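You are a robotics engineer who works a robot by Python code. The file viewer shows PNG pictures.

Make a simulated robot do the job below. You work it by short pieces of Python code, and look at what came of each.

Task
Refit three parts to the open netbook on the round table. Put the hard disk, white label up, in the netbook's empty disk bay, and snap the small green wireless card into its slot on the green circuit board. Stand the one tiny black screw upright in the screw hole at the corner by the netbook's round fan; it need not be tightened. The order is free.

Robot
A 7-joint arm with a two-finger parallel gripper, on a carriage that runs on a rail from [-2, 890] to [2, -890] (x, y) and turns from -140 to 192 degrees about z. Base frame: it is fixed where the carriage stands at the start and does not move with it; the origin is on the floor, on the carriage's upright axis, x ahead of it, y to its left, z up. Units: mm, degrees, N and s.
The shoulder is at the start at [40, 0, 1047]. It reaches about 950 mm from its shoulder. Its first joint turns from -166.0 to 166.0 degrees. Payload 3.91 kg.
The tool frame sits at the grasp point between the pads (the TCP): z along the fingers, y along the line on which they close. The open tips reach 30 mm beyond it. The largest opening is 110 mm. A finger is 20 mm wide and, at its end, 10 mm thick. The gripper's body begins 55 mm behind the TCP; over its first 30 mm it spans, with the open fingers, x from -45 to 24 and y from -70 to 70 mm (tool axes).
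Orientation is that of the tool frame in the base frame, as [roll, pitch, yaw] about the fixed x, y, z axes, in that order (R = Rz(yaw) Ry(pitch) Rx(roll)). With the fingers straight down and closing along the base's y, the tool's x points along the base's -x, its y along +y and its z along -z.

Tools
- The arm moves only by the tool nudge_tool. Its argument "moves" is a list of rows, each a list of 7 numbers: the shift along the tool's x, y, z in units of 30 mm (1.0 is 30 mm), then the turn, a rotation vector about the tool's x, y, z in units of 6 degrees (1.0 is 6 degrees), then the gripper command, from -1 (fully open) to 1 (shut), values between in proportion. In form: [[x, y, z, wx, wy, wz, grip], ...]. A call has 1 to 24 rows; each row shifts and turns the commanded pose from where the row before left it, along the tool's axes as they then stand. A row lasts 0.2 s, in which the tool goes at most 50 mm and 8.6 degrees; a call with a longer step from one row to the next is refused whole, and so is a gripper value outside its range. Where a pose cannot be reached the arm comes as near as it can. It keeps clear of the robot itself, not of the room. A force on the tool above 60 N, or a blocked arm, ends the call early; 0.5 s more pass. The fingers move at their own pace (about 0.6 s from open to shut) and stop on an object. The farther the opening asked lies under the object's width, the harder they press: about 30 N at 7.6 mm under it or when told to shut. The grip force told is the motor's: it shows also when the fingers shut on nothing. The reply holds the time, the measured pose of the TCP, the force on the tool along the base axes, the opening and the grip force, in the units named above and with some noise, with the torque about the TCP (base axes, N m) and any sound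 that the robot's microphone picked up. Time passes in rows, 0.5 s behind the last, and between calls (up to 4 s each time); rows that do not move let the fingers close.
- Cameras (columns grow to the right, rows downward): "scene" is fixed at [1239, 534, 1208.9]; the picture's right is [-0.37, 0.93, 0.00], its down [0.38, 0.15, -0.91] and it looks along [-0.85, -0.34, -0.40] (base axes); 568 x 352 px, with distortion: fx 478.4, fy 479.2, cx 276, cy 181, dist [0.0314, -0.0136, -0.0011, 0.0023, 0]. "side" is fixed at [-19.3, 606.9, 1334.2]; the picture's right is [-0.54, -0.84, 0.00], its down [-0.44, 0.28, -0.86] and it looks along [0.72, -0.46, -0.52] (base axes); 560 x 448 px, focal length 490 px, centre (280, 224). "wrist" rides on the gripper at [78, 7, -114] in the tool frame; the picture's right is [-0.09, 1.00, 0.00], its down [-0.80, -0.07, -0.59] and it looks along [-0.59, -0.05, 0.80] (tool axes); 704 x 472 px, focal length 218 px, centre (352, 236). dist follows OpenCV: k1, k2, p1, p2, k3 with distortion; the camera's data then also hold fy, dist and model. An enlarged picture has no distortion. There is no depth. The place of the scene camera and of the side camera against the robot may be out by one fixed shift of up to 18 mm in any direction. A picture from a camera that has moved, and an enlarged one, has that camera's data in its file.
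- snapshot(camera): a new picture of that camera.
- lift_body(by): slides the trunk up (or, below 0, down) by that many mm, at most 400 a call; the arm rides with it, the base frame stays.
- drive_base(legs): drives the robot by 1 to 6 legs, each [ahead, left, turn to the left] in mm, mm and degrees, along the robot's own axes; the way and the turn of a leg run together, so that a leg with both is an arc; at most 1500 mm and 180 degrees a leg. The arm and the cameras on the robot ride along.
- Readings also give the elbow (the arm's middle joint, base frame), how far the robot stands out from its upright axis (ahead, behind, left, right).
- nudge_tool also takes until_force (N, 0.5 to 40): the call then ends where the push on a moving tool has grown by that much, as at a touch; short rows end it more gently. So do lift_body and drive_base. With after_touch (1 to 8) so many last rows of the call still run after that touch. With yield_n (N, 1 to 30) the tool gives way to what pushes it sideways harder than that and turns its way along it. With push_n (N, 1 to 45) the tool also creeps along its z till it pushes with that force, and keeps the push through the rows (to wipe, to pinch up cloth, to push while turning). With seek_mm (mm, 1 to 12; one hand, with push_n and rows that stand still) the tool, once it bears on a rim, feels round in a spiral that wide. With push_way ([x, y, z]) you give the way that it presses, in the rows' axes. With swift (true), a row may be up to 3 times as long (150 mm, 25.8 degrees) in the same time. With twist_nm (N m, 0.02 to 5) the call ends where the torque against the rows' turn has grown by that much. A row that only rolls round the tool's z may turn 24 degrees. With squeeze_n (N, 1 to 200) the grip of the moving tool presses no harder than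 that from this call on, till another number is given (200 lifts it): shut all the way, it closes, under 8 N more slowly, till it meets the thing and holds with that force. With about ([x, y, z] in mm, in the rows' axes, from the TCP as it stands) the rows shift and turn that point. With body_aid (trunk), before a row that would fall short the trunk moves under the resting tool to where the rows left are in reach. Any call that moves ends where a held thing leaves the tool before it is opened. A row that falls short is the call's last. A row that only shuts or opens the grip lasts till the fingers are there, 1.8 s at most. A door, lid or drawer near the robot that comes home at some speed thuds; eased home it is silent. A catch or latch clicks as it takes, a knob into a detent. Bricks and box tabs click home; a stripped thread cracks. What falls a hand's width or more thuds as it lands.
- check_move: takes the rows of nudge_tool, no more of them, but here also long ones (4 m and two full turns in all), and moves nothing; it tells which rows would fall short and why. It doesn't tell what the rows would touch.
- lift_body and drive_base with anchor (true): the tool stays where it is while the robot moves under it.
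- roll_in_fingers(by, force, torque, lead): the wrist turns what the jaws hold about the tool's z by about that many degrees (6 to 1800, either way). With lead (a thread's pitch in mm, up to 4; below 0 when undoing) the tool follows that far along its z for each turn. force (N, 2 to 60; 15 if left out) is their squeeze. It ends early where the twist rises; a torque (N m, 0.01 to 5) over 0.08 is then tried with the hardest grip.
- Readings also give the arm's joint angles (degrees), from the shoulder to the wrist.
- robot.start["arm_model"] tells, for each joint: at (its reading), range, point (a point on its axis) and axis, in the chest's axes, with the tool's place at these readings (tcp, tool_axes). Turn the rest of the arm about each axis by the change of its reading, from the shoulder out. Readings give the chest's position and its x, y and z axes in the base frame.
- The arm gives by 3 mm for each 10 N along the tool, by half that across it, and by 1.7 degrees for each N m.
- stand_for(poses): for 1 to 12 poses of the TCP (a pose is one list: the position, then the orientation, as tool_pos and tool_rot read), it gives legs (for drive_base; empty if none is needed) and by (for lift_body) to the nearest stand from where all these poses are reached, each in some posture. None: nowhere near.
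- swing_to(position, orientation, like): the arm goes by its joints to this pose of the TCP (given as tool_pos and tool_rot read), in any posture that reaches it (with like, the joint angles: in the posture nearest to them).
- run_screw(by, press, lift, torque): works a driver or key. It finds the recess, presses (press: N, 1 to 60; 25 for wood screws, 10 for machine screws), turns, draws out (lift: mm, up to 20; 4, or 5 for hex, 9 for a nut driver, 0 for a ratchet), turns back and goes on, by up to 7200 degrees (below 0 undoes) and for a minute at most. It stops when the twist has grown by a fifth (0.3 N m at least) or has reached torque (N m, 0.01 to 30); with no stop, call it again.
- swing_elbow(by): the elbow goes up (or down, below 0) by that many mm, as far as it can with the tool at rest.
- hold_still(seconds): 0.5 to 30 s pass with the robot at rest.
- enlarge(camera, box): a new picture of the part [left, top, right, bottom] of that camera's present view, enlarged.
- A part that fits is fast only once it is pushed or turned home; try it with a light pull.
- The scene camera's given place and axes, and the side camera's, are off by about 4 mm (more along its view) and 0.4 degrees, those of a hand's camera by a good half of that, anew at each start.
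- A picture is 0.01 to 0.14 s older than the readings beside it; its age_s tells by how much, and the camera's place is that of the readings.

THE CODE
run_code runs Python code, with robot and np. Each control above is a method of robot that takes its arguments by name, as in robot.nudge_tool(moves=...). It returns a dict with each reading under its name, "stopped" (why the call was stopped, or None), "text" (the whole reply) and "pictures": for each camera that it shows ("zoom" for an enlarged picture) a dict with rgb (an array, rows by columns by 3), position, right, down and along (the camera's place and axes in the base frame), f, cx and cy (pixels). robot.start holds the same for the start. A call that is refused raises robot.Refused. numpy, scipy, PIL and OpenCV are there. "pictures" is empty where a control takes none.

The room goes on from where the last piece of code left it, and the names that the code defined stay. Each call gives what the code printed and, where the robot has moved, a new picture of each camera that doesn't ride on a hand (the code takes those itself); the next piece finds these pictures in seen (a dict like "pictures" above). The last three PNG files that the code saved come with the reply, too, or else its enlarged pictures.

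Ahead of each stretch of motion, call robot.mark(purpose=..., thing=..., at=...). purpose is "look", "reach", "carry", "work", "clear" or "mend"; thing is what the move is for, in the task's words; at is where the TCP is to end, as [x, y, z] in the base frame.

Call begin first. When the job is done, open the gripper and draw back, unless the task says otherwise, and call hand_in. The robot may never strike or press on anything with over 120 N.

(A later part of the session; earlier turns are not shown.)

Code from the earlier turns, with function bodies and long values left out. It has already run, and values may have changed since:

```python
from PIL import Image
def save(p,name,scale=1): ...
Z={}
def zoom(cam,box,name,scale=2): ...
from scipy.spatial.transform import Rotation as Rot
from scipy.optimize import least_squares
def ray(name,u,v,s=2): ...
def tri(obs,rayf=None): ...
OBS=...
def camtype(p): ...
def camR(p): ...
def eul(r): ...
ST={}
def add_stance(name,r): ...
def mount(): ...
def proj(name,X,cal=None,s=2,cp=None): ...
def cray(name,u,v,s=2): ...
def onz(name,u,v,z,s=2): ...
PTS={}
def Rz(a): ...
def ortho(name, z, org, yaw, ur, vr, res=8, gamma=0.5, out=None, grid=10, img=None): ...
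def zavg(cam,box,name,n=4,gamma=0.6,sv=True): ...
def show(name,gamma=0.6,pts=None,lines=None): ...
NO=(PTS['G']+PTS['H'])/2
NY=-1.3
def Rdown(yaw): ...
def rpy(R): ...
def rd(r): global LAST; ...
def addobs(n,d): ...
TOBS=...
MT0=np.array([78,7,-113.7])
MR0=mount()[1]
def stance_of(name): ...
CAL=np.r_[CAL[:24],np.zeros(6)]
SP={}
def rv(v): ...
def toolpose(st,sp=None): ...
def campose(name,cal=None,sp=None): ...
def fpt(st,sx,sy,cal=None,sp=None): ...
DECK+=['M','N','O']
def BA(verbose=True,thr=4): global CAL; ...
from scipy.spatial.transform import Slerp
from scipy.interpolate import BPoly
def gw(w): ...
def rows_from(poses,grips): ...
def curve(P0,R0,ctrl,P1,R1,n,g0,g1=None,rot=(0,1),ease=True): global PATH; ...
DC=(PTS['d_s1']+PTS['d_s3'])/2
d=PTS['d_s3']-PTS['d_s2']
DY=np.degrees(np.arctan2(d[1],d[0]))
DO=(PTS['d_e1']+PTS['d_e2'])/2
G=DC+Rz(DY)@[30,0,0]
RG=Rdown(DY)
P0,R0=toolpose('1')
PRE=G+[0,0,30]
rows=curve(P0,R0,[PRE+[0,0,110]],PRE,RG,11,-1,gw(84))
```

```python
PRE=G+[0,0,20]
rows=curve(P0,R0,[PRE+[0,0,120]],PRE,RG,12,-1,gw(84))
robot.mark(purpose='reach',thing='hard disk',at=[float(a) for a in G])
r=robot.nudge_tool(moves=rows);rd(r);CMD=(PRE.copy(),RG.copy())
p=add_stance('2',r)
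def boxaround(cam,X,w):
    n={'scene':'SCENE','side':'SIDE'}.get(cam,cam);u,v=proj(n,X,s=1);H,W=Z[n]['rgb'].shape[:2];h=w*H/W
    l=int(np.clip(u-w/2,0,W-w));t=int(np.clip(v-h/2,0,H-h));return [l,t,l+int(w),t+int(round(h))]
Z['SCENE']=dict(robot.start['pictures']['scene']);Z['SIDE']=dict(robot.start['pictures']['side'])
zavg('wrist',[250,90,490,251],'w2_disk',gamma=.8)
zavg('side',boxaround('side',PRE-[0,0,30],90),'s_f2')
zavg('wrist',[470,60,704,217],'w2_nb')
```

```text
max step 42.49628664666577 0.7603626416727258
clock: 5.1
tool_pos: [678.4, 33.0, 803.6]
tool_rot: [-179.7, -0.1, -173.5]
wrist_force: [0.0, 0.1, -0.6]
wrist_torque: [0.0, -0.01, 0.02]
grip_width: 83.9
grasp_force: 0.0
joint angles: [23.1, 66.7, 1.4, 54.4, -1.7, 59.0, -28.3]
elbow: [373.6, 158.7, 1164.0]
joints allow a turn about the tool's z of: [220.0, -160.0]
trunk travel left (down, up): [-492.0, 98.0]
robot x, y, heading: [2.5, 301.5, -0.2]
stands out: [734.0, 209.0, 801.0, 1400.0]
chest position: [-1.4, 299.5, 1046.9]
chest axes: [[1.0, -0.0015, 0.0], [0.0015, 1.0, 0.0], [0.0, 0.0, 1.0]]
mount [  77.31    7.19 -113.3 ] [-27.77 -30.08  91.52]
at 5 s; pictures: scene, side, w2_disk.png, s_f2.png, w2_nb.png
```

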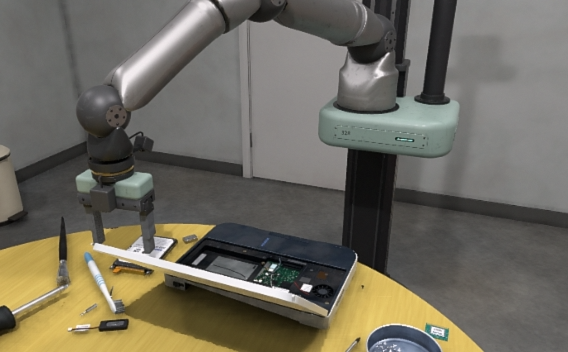

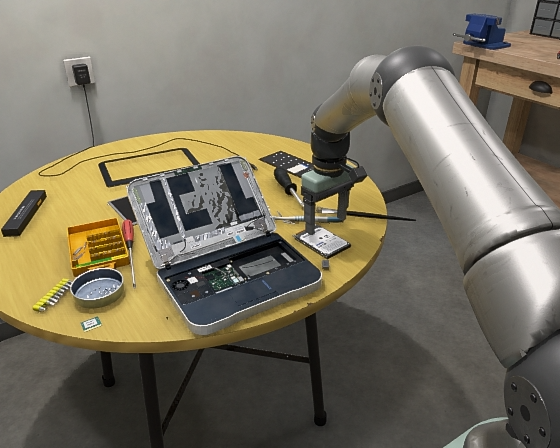

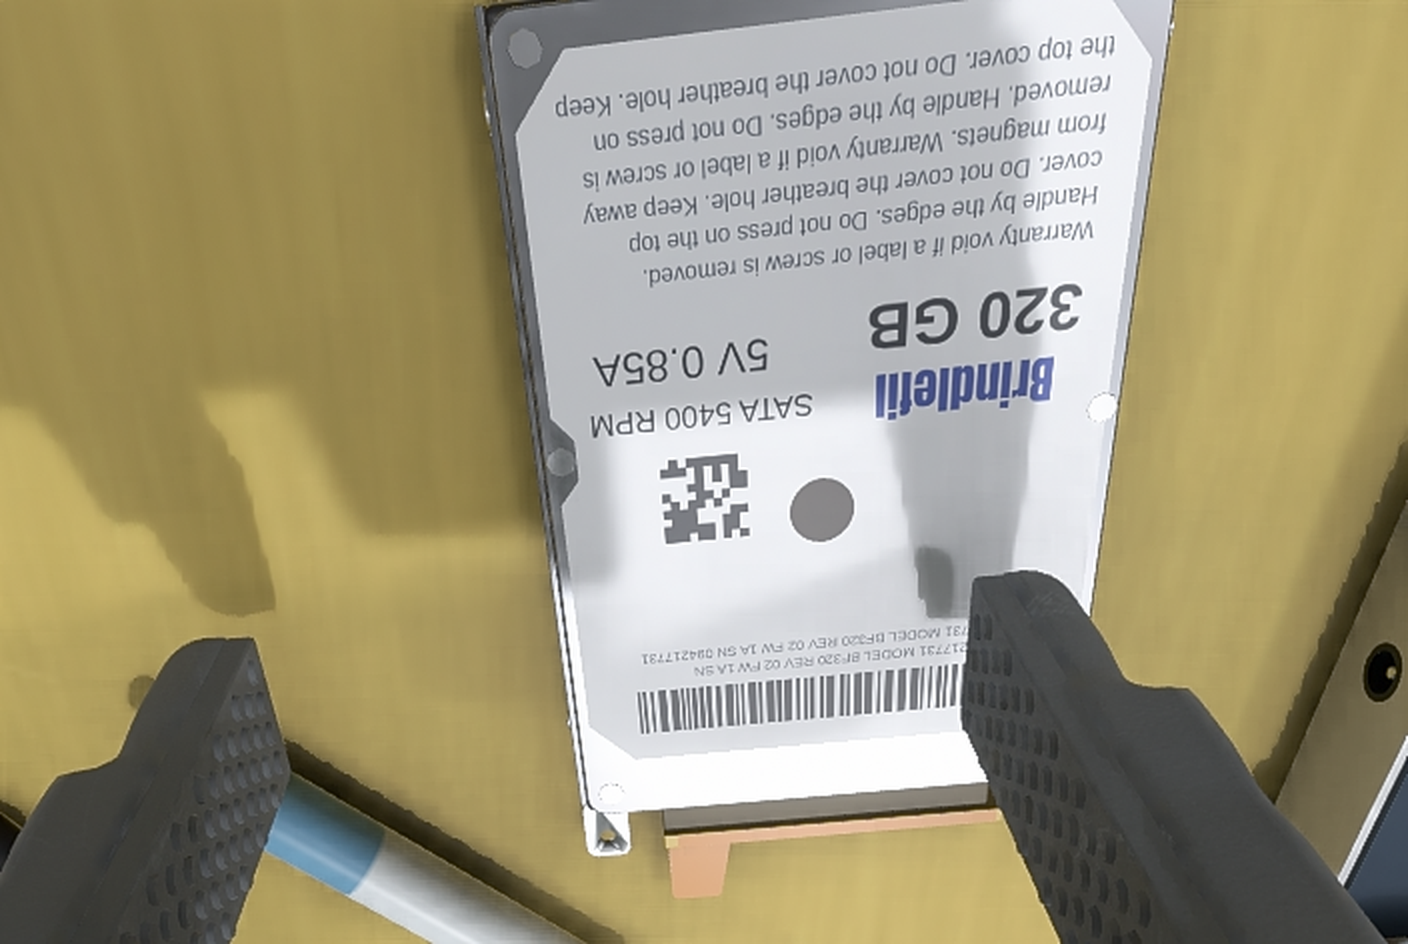

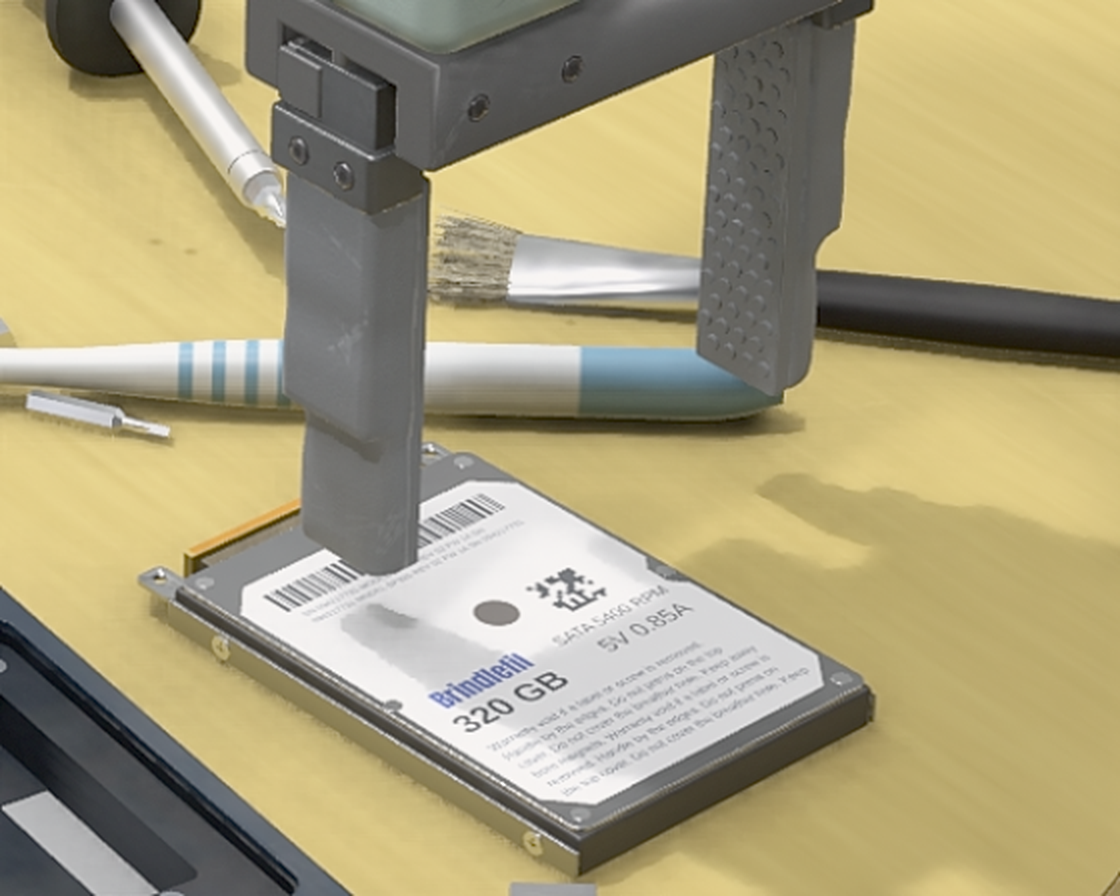

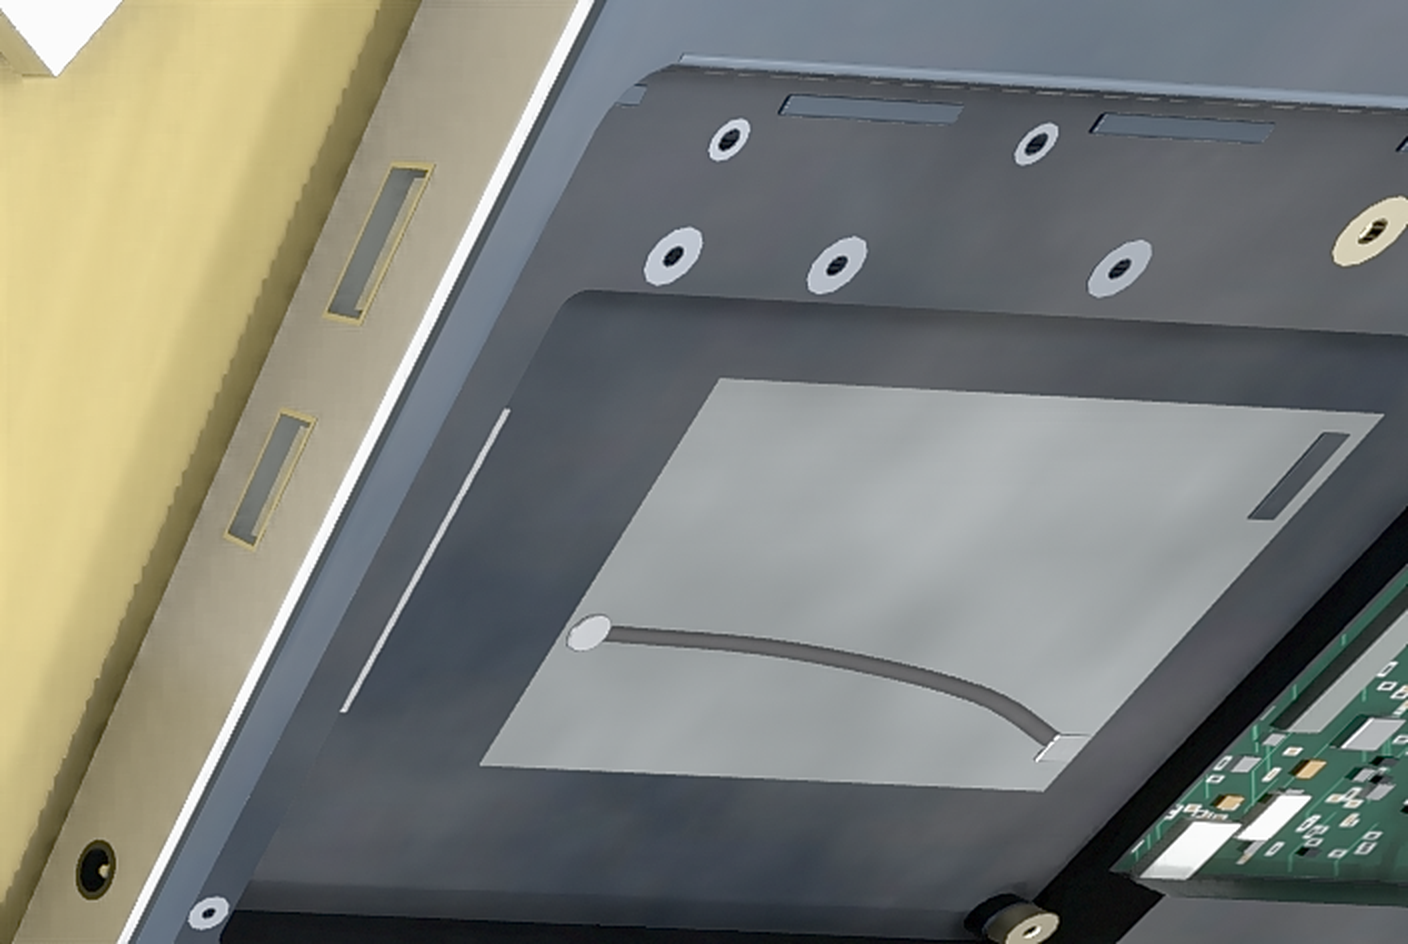

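```python
addobs('w2_nb',dict(N=(729,139.5),O=(1036.5,144),D=(673.5,256),C=(837,265),B=(1119.5,268.5),A=(1373,231),M=(208.5,913),f1=(480,765),f3=(1385,414),H=(1032,930)))
addobs('w2_disk',dict(e_dot=(822,509.5),e_s2=(525,48),e_s3=(611,795),e_e2=(608,836),e_m1=(560,462),e_m2=(1101,407)))
addobs('s_f2',dict(e_dot=(494,612),e_s2=(841,679),e_s3=(463,461),e_e2=(429,451),e_m1=(668,571),e_m2=(392,705)))
TOBS+=[('s_f2','2',(-1,-1),696,352),('s_f2','2',(1,-1),771,395),('s_f2','2',(1,1),417,567),('w2_disk','2',(1,-1),252,638),('w2_disk','2',(-1,-1),291,772),('w2_disk','2',(1,1),973,578),('w2_disk','2',(-1,1),961,719)]
BA(verbose=['e_dot','d_dot','e_s2','d_s2','e_s3','d_s3','A','hole'],thr=3)
a=np.asarray(robot.start['pictures']['side']['rgb'],float);b=np.asarray(robot.snapshot(camera='side')['pictures']['side']['rgb'],float)
Image.fromarray(np.clip(128+(b-a)*1.5,0,255).astype(np.uint8)).resize((1120,896)).save('diff.png')
zavg('scene',[100,218,195,277],'c_f2')
```

```text
st 0 [ 440.08 -145.49 1040.42] [-0.62  0.31 -0.28 -0.05  0.01  0.02] [0.39 0.4  0.36]
st 1 [ 439.59  153.23 1040.4 ] [ 1.09 -0.67 -0.8  -0.03  0.05  0.04] [0.38 0.39 0.36]
st 2 [678.6   33.28 803.6 ] [ 0.2   0.28 -0.    0.07 -0.06  0.03] [0.42 0.38 0.42]
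A [608.32 224.68 768.15] [0.46 0.47 0.53]
hole [690.09 391.97 768.19] [0.6  0.65 0.56]
d_dot [655.24  29.23 758.98] [0.46 0.39 0.55]
d_s2 [606.9   -6.91 758.8 ] [0.43 0.39 0.55]
d_s3 [698.31   3.53 758.72] [0.49 0.41 0.57]
e_dot [662.07  58.8  758.97] [0.47 0.4  0.61]
e_s2 [613.93  21.96 758.76] [0.43 0.39 0.6 ]
e_s3 [705.45  33.59 758.95] [0.57 0.43 0.66]
cost 51.091978148348474 n 172
[-1.44  1.04  0.31  0.02 -0.22  0.06  0.11  0.8  -5.56 -0.17  0.16  0.31 -2.25 -0.2   4.58  0.05  0.    0.21 -9.21 -1.56 -5.85  9.63  1.03 29.95 -0.12 -0.03
  0.2  -0.03  0.02  0.07]
('k3', 'w_card', array([-3.7 , -0.87]))
((1, -1), 's_f0', array([-3.51,  0.66]))
((-1, 1), 'w_fr', array([-0.55,  2.97]))
((1, 1), 's_f2', array([-0.95, -3.52]))
at 5 s; pictures: diff.png, c_f2.png
```

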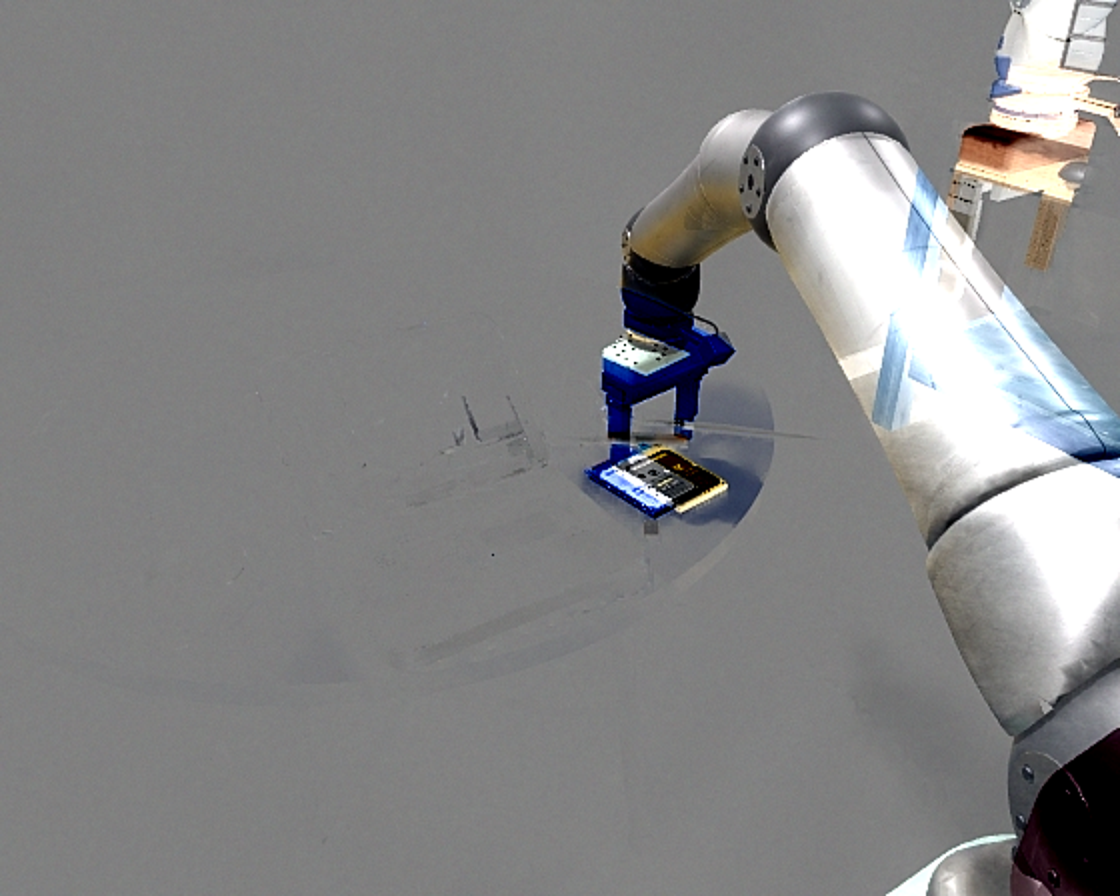

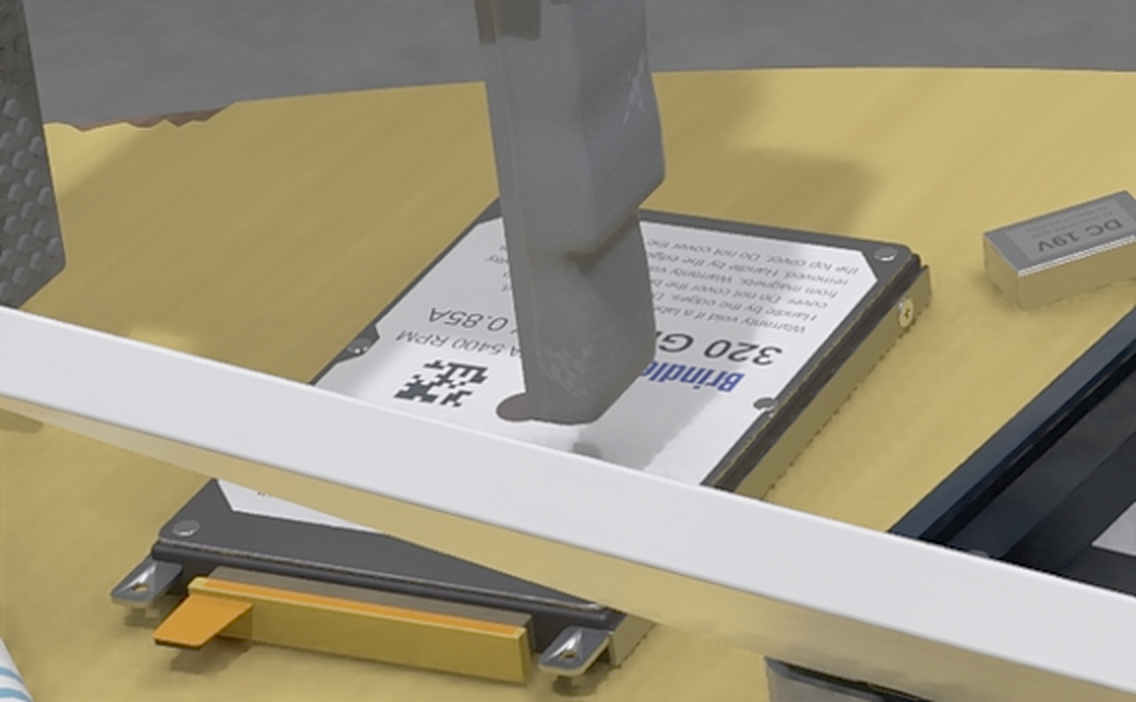

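```python
addobs('c_f2',dict(e_s3=(185,527),e_s1=(885,255),e_m2=(765,404),e_m1=(357,347),e_e2=(139,588),e_e1=(567,655)))
addobs('s_f2',dict(e_s1=(580,815),e_e1=(160,577)))
TOBS+=[('c_f2','2',(-1,1),529,420),('c_f2','2',(1,-1),66,270)]
BA(verbose=['e_dot','e_s1','e_s2','e_s3','e_e1','e_e2'],thr=3.5)
DC=(PTS['e_s1']+PTS['e_s3'])/2
d=PTS['e_s3']-PTS['e_s2'];DY=np.degrees(np.arctan2(d[1],d[0]))
G=DC+Rz(DY)@[30,0,0];G[2]=758.85-4.2+30;RG=Rdown(DY);print(G,DY)
P0,R0=toolpose('2');print(rpy(R0))
rows=curve(P0,R0,[G+[0,0,21],G+[0,0,19]],G,RG,7,gw(84))
print(PATH[0])
robot.mark(purpose='reach',thing='hard disk',at=[float(a) for a in G])
r=robot.nudge_tool(moves=rows,until_force=6);rd(r)
p=add_stance('3',r)
zavg('wrist',[215,70,495,258],'w3_disk',gamma=.8)
zavg('side',boxaround('side',G-[20,0,30],90),'s_f3')
```

```text
st 0 [ 440.08 -145.44 1040.43] [-0.62  0.36 -0.27 -0.05  0.    0.02] [0.39 0.4  0.36]
st 1 [ 439.59  153.24 1040.4 ] [ 1.09 -0.66 -0.8  -0.03  0.04  0.03] [0.38 0.38 0.36]
st 2 [678.61  33.23 803.59] [ 0.21  0.23 -0.01  0.09 -0.05  0.04] [0.42 0.37 0.42]
e_dot [662.08  58.76 758.97] [0.47 0.4  0.6 ]
e_s2 [613.94  21.92 758.75] [0.42 0.38 0.59]
e_s3 [705.32  33.59 759.12] [0.48 0.4  0.56]
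e_e2 [715.5   33.42 755.5 ] [0.49 0.41 0.57]
e_s1 [606.06  83.39 758.74] [0.44 0.4  0.54]
e_e1 [707.25  97.88 755.56] [0.5  0.44 0.57]
cost 55.007774251574155 n 182
[-1.4   1.    0.47  0.01 -0.22  0.07  0.08  0.77 -5.35 -0.17  0.16  0.3  -2.23 -0.17  4.57  0.06 -0.    0.2  -9.25 -1.58 -5.8   9.63  1.03 29.95 -0.12 -0.02
  0.2  -0.03  0.01  0.07]
('k3', 'w_card', array([-3.67, -0.86]))
((1, -1), 's_f0', array([-3.45,  0.67]))
((1, 1), 's_f2', array([-0.94, -3.6 ]))
[685.45  62.29 784.65] 7.280479150949186
[-179.77894910090342, -0.038339159319487295, -173.45822136558485]
max step 8.650947681420202 0.15078844429709576
[[678.61  33.23 803.59]
 [679.4   36.61 803.82]
 [680.87  42.84 804.15]
 [682.74  50.81 804.13]
 [684.65  58.92 801.82]
 [685.38  62.02 794.53]
 [685.44  62.28 788.12]
 [685.45  62.29 784.65]]
clock: 7.4
tool_pos: [684.6, 63.0, 785.9]
tool_rot: [179.7, -0.3, -173.0]
wrist_force: [-0.3, 0.1, 0.7]
wrist_torque: [0.03, 0.02, 0.0]
grip_width: 83.9
grasp_force: 0.1
joint angles: [20.8, 67.9, 1.6, 55.0, -1.6, 57.5, -26.5]
elbow: [381.6, 173.2, 1151.1]
joints allow a turn about the tool's z of: [220.0, -160.0]
trunk travel left (down, up): [-492.0, 98.0]
robot x, y, heading: [2.5, 301.5, -0.2]
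stands out: [741.0, 209.0, 801.0, 1400.0]
chest position: [-1.3, 299.5, 1046.9]
chest axes: [[1.0, -0.0015, -0.0001], [0.0015, 1.0, 0.0], [0.0001, 0.0, 1.0]]
mount [  78.49    7.03 -112.66] [-27.61 -30.24  91.46]
at 7 s; pictures: scene, side, w3_disk.png, s_f3.png
```

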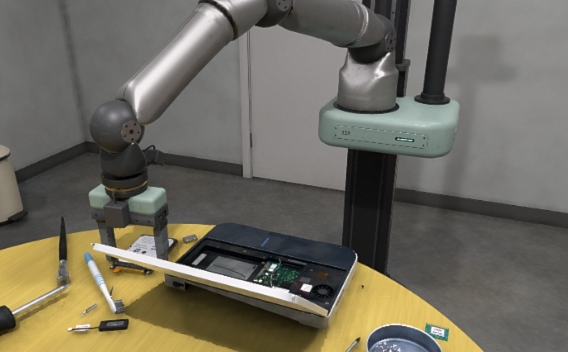

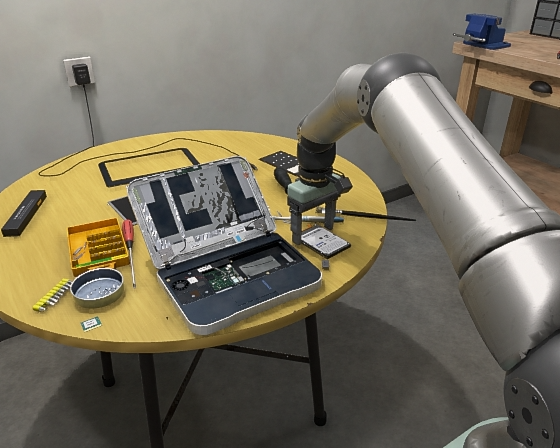

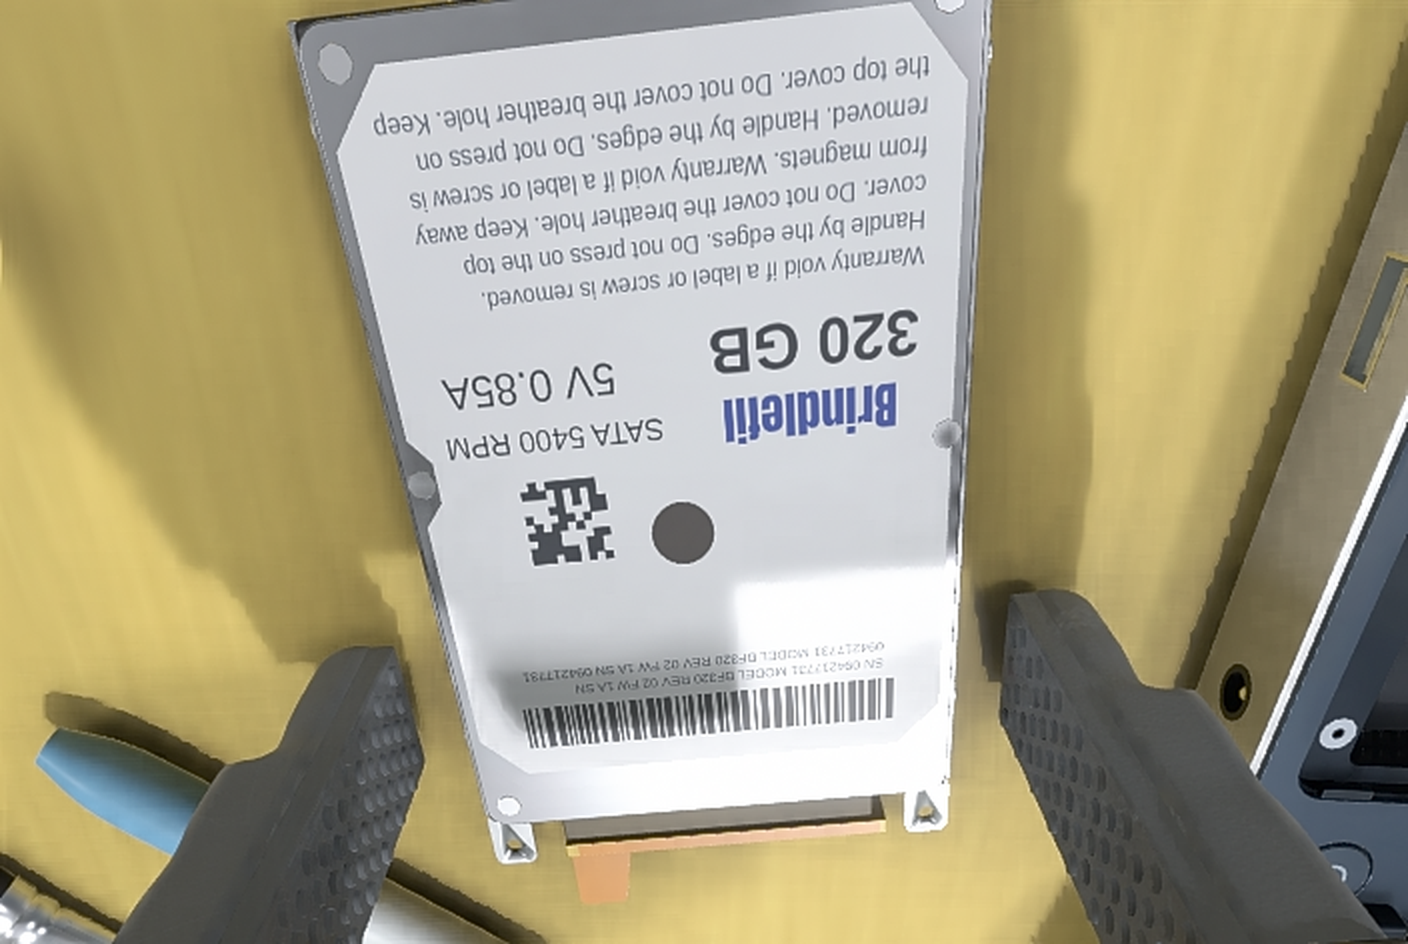

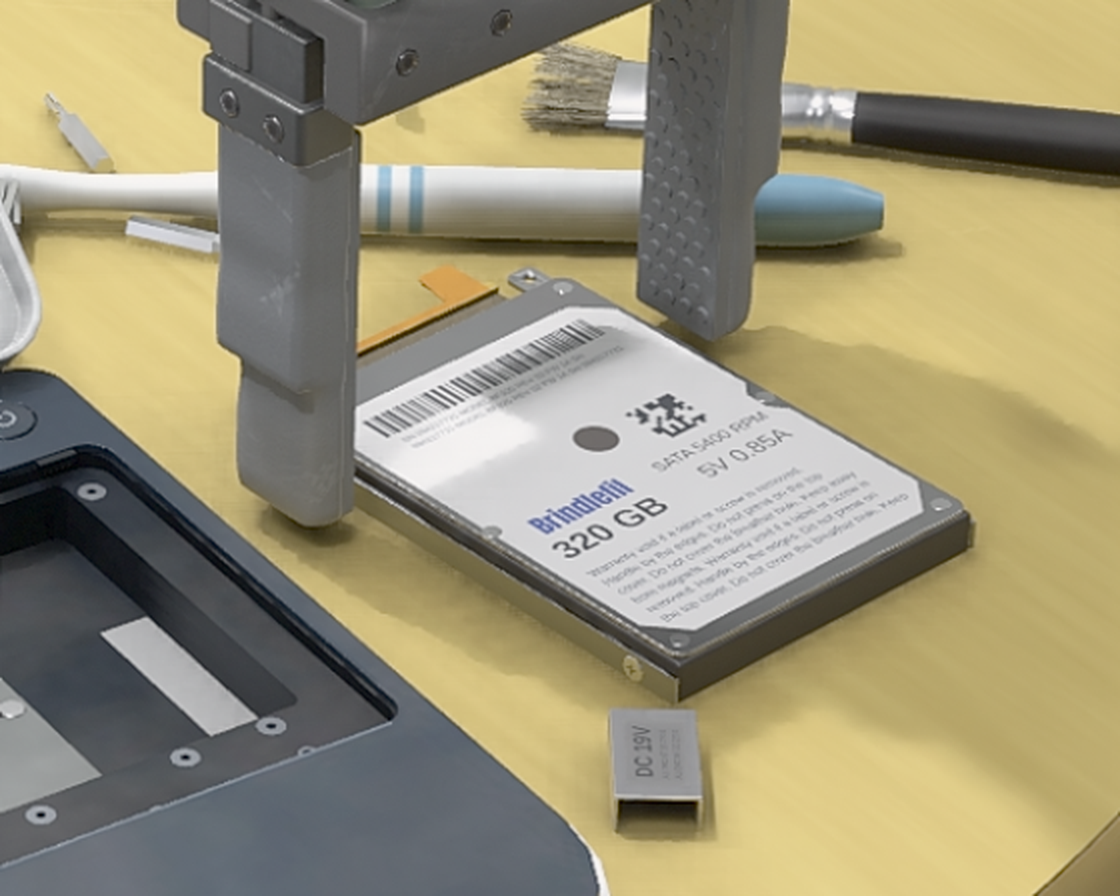

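```python
addobs('w3_disk',dict(e_dot=(683,532.5),e_s2=(335,64),e_s3=(509,805),e_e2=(514,845),e_e1=(926,812),e_m1=(421,485),e_m2=(946,433),M=(1338,733)))
TOBS+=[('s_f3','3',(-1,-1),637,297),('s_f3','3',(1,-1),712,341),('s_f3','3',(1,1),353,513),('w3_disk','3',(1,-1),392,647),('w3_disk','3',(-1,-1),425,762),('w3_disk','3',(1,1),1010,596),('w3_disk','3',(-1,1),1000,717)]
BA(verbose=['e_dot','e_s1','e_s2','e_s3','screw_b'],thr=3.5);print(rpy(toolpose('3')[1]))
AM=robot.start['arm_model']
def fk(q):
    p=np.array(AM['tcp'],float);R=np.array(AM['tool_axes'],float).T
    for i in range(6,-1,-1):
        a=np.array(AM['axis'][i]);a/=np.linalg.norm(a);M=rv(a*(q[i]-AM['at'][i]));c=np.array(AM['point'][i]);p=c+M@(p-c);R=M@R
    return p+[-0.5,298.5,1046.4],R
for q in ([23.1, 66.7, 1.4, 54.4, -1.7, 59.0, -28.3],LAST['joint angles']):
    p,R=fk(q);print(p,rpy(R))
```

```text
st 0 [ 440.02 -145.14 1040.47] [-0.68  0.66 -0.23 -0.04  0.02  0.04] [0.38 0.37 0.35]
st 1 [ 439.41  153.26 1040.49] [ 0.91 -0.64 -0.71 -0.02  0.06  0.06] [0.36 0.35 0.35]
st 2 [678.11  33.5  803.77] [-0.29  0.5   0.17  0.1  -0.03  0.06] [0.34 0.31 0.34]
st 3 [685.13  62.39 785.3 ] [ 0.53 -0.61 -0.6  -0.06 -0.09 -0.04] [0.35 0.32 0.35]
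screw_b [610.66 426.92 749.87] [0.49 0.57 0.49]
e_dot [661.53  58.99 759.17] [0.38 0.33 0.54]
e_s2 [613.46  22.14 759.04] [0.34 0.32 0.52]
e_s3 [704.74  33.89 759.27] [0.38 0.34 0.49]
e_s1 [605.6   83.6  758.99] [0.37 0.35 0.48]
cost 62.5199761182954 n 197
[-0.99  1.18  1.22  0.04 -0.24  0.04  0.21  0.32 -4.79 -0.2   0.15  0.28 -2.23 -0.17  4.74  0.07 -0.    0.2  -9.56 -1.73 -5.79  9.62  0.98 29.95 -0.09 -0.02
  0.26 -0.05 -0.01  0.08]
('k3', 'w_card', array([-3.69, -0.86]))
((1, 1), 's_f2', array([-0.81, -3.65]))
[179.77377770019467, -0.21388194040774688, -173.03592097812947]
[678.18  33.68 803.58] [-179.89457855315422, -0.1510888472066203, -173.37455392864535]
[685.6   62.93 785.75] [179.70232847839912, -0.27370701016915944, -172.8340984852802]
at 7 s; pictures: none, as the robot has not moved
```

```python
r=robot.nudge_tool(moves=[[0,0,0.012,0,0,0,gw(74)],[0,0,0,0,0,0,gw(60)]]);rd(r)
p=add_stance('4',r)
zavg('wrist',[215,60,495,248],'w4_disk',gamma=.8)
```

```text
clock: 8.4
tool_pos: [684.6, 62.8, 786.4]
tool_rot: [179.6, -0.1, -172.4]
wrist_force: [-0.6, 0.2, 0.9]
wrist_torque: [0.04, -0.03, -0.01]
grip_width: 70.4
grasp_force: 29.9
joint angles: [20.9, 67.9, 1.7, 55.0, -1.7, 57.5, -27.0]
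elbow: [381.9, 167.0, 1152.5]
joints allow a turn about the tool's z of: [220.0, -160.0]
trunk travel left (down, up): [-492.0, 98.0]
robot x, y, heading: [2.5, 301.5, -0.2]
stands out: [741.0, 209.0, 801.0, 1400.0]
chest position: [-1.4, 299.5, 1046.9]
chest axes: [[1.0, -0.0015, 0.0], [0.0015, 1.0, 0.0], [0.0, 0.0, 1.0]]
mount [  77.24    7.14 -113.72] [-27.56 -30.15  91.49]
at 8 s; pictures: scene, side, w4_disk.png
```

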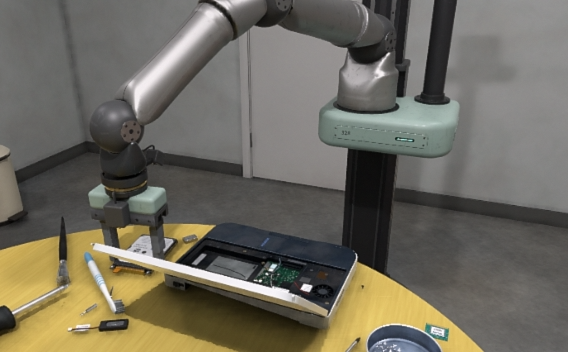

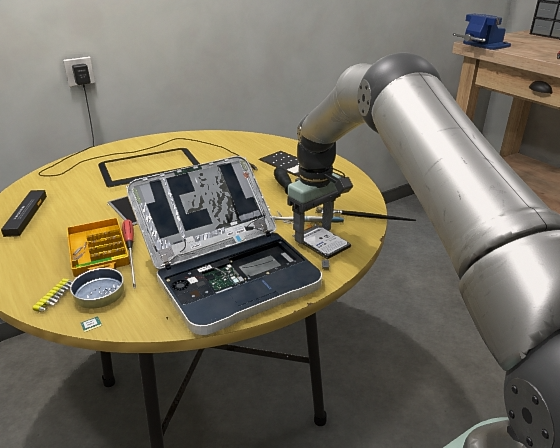

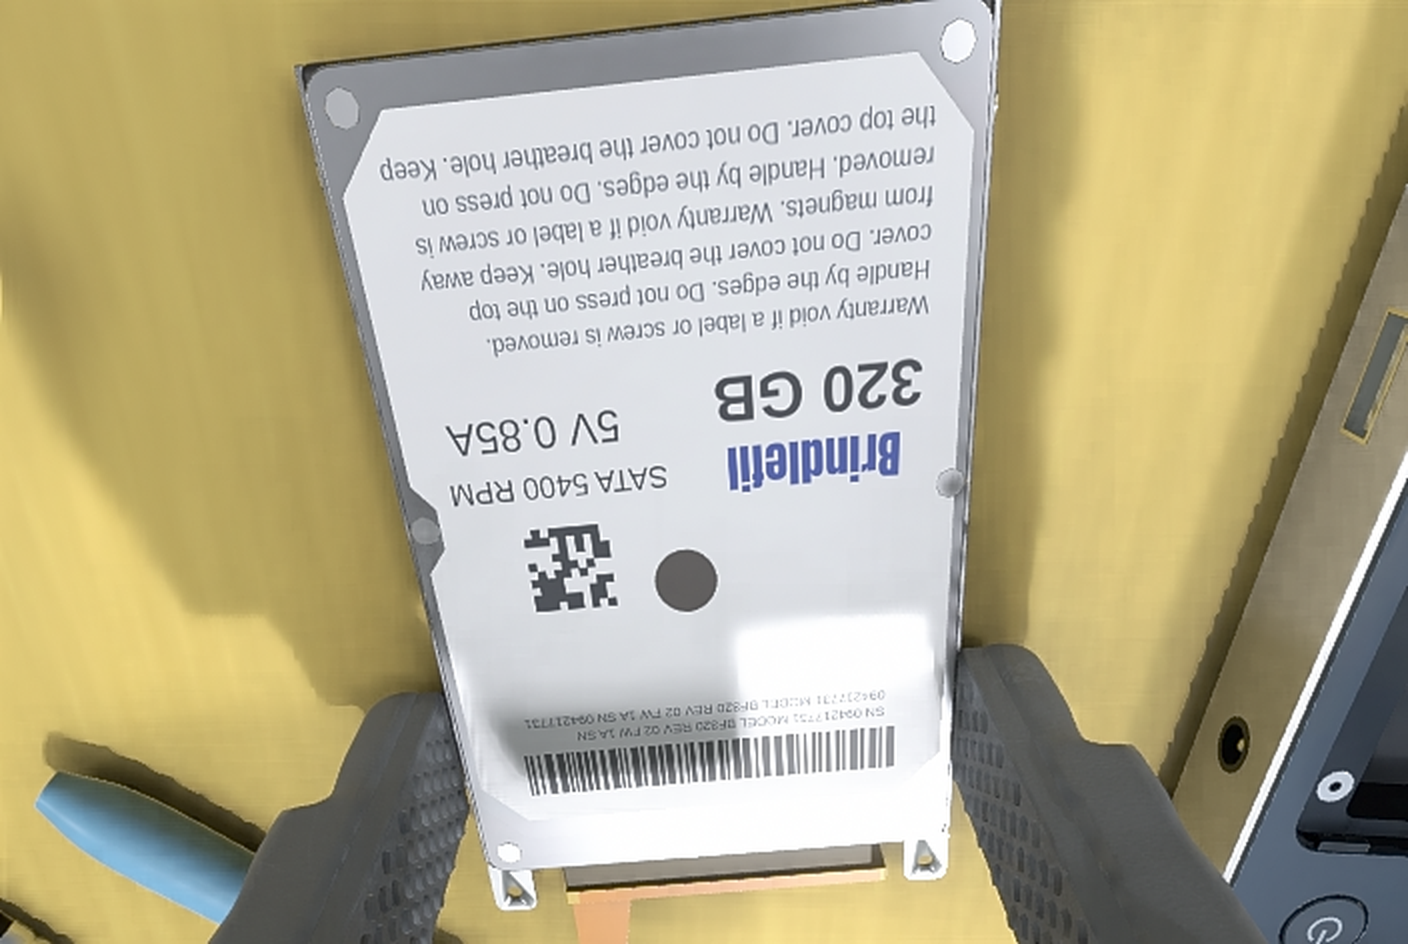

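```python
DC=(PTS['e_s1']+PTS['e_s3'])/2;DC[2]=759.1
d=PTS['e_s3']-PTS['e_s2'];DY=np.degrees(np.arctan2(d[1],d[0]))
DM={k[2:]:Rz(-DY)@(PTS[k]-DC) for k in PTS if k.startswith('e_')};print(DM)
def fitobj(model,obs,t0,R0,prior=None):
    def res(x):
        R=rv(x[3:])@R0;o=[proj(n,t0+x[:3]+R@model[k])-uv for n,dd in obs.items() for k,uv in dd.items()]
        if prior is not None:o.append(x/prior)
        return np.concatenate(o)
    s=least_squares(res,np.zeros(6));print('fit rms',np.sqrt(np.mean(s.fun**2)))
    return t0+s.x[:3],rv(s.x[3:])@R0
td,Rd=fitobj(DM,{'w4_disk':dict(dot=(686,580),s2=(342,107),s1=(958,40),s3=(509,852),e2=(514,891),e1=(925,860),m1=(425,531),m2=(950,482))},DC,Rz(DY))
P4,R4=toolpose('4');tH=R4.T@(td-P4);RH=R4.T@Rd;print(tH,rpy(RH))
def nbframe():
    global NO,NY
    ref={'A':[608.51,222.54],'B':[612.02,201.46],'C':[612.39,174.54],'D':[612.04,158.58],'E':[613.87,260.22],'I':[688.1,347.17],'L':[611.36,390.76],'H':[686.5,260.39]}
    a=np.array(list(ref.values()));b=np.array([PTS[k][:2] for k in ref]);a0=a-a.mean(0);b0=b-b.mean(0)
    z=np.sum((b0@[1,1j])*np.conj(a0@[1,1j]))/np.sum(a0**2);NY=-1.3+np.degrees(np.angle(z));NO=(PTS['G']+PTS['H'])/2;NO[2]=np.mean([PTS[k][2] for k in DECK])-0.1
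    print('NO',NO,'NY',NY,'scale',abs(z))
nbframe()
def nb(u,v,w=0): return NO+Rz(NY)@[u,v,w]
def tonb(X): return (np.asarray(X)-NO)@Rz(NY)
def disk_target(th=8.0,vend=-107.6,u=-0.1):
    Rd=Rz(NY+90)@rv([0,-th,0]);td=nb(u,vend,-10.4)-Rd@[-50,0,-9.35]
    Rt=Rd@RH.T;return td-Rt@tH,Rt
PT,RT=disk_target();print(PT,rpy(RT))
P0,R0=toolpose('3');R0=Rz(0.35)@R0
PRE=PT+[0,0,15]
rows=curve(P0,R0,[P0+[0,0,85],PRE+[0,0,50]],PRE,RT,18,gw(60),rot=(0.08,0.92))
print(np.array([np.r_[p,(p+R@(tH+RH@[-50,0,-9.4]))] for p,R in zip(*PATH)]))
print(robot.check_move(moves=rows)['text'])
```

```text
{'dot': array([ 6.34, -0.57,  0.07]), 's2': array([-46.04, -30.98,  -0.06]), 's3': array([ 45.99, -30.98,   0.17]), 'e2': array([ 56.07, -32.49,  -3.44]), 'm1': array([ -2.99, -32.68,  -0.13]), 'm2': array([-3.04, 32.52,  0.08]), 's1': array([-45.99,  30.98,  -0.11]), 'e1': array([56.07, 32.52, -3.37])}
fit rms 0.4759881832495974
[30.37  0.44 26.42] [179.44737776641762, -0.20177379010817864, -179.89140495655158]
NO [653.67 263.64 768.36] NY -1.2373712898150306 scale 1.0035226119642031
[653.49 230.54 804.65] [179.4627531901607, 8.202797484318317, -91.12962506279425]
max step 16.800229902240037 7.426096165663952
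[[685.13  62.39 785.3  605.18  52.71 749.96]
 [685.1   62.55 789.84 605.15  52.88 754.5 ]
 [684.92  63.53 797.03 604.96  53.85 761.69]
 [684.4   66.26 806.26 604.84  54.35 770.73]
 [683.38  71.68 816.55 605.42  52.98 780.39]
 [681.77  80.26 826.68 606.39  54.01 789.75]
 [679.6   91.77 835.64 607.95  57.56 797.81]
 [677.01 105.52 842.9  610.32  63.34 804.06]
 [674.14 120.8  848.29 613.62  71.01 808.38]
 [671.1  136.94 851.85 617.83  80.26 810.81]
 [668.01 153.35 853.64 622.81  90.79 811.48]
 [664.97 169.53 853.74 628.36 102.26 810.49]
 [662.06 184.96 852.19 634.19 114.25 807.94]
 [659.4  199.12 849.03 640.03 126.17 803.88]
 [657.08 211.42 844.28 645.61 137.29 798.36]
 [655.26 221.11 838.05 650.75 146.63 791.5 ]
 [654.08 227.38 830.86 651.84 152.92 784.12]
 [653.58 230.06 824.16 651.33 155.6  777.42]
 [653.49 230.54 819.65 651.24 156.07 772.91]]
every row is in reach
at 8 s; pictures: scene, side
```

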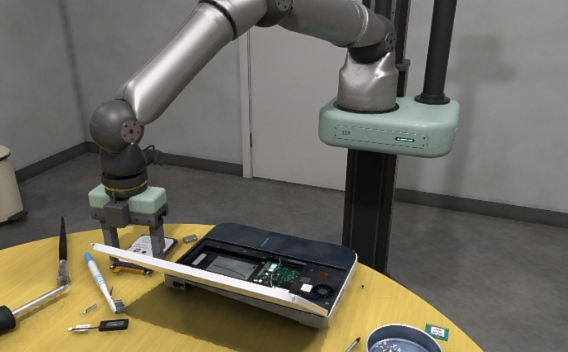

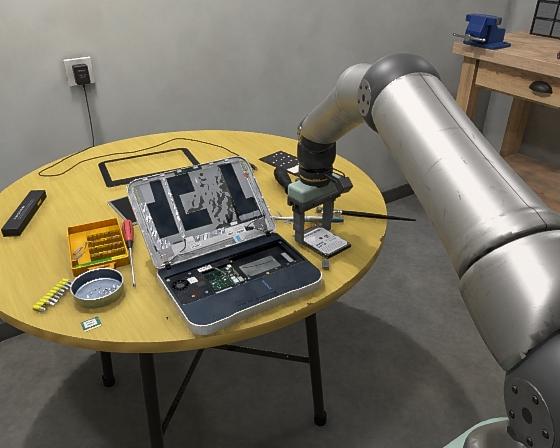

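```python
robot.mark(purpose='carry',thing='hard disk',at=[float(a) for a in PT])
r=robot.nudge_tool(moves=rows);rd(r)
p=add_stance('5',r)
zavg('wrist',[185,30,525,258],'w5_disk',gamma=.6)
zavg('side',boxaround('side',nb(0,-50,5),90),'s_f5')
zavg('scene',boxaround('scene',nb(-10,-50,5),100),'c_f5')
```

```text
clock: 12.6
tool_pos: [653.0, 229.4, 819.5]
tool_rot: [179.6, 8.1, -91.0]
wrist_force: [0.9, -0.1, -1.3]
wrist_torque: [0.03, -0.01, -0.01]
grip_width: 70.4
grasp_force: 29.7
joint angles: [23.2, 56.7, 23.5, 78.2, -15.1, 50.0, -88.5]
elbow: [353.5, 181.6, 1225.8]
joints allow a turn about the tool's z of: [300.0, -110.0]
trunk travel left (down, up): [-492.0, 98.0]
robot x, y, heading: [2.5, 301.5, -0.2]
stands out: [710.0, 209.0, 801.0, 1400.0]
chest position: [-1.3, 299.5, 1046.9]
chest axes: [[1.0, -0.0015, -0.0001], [0.0015, 1.0, 0.0], [0.0001, 0.0, 1.0]]
mount [  76.53    7.59 -113.26] [-27.5  -30.34  91.66]
at 13 s; pictures: scene, side, w5_disk.png, s_f5.png, c_f5.png
```

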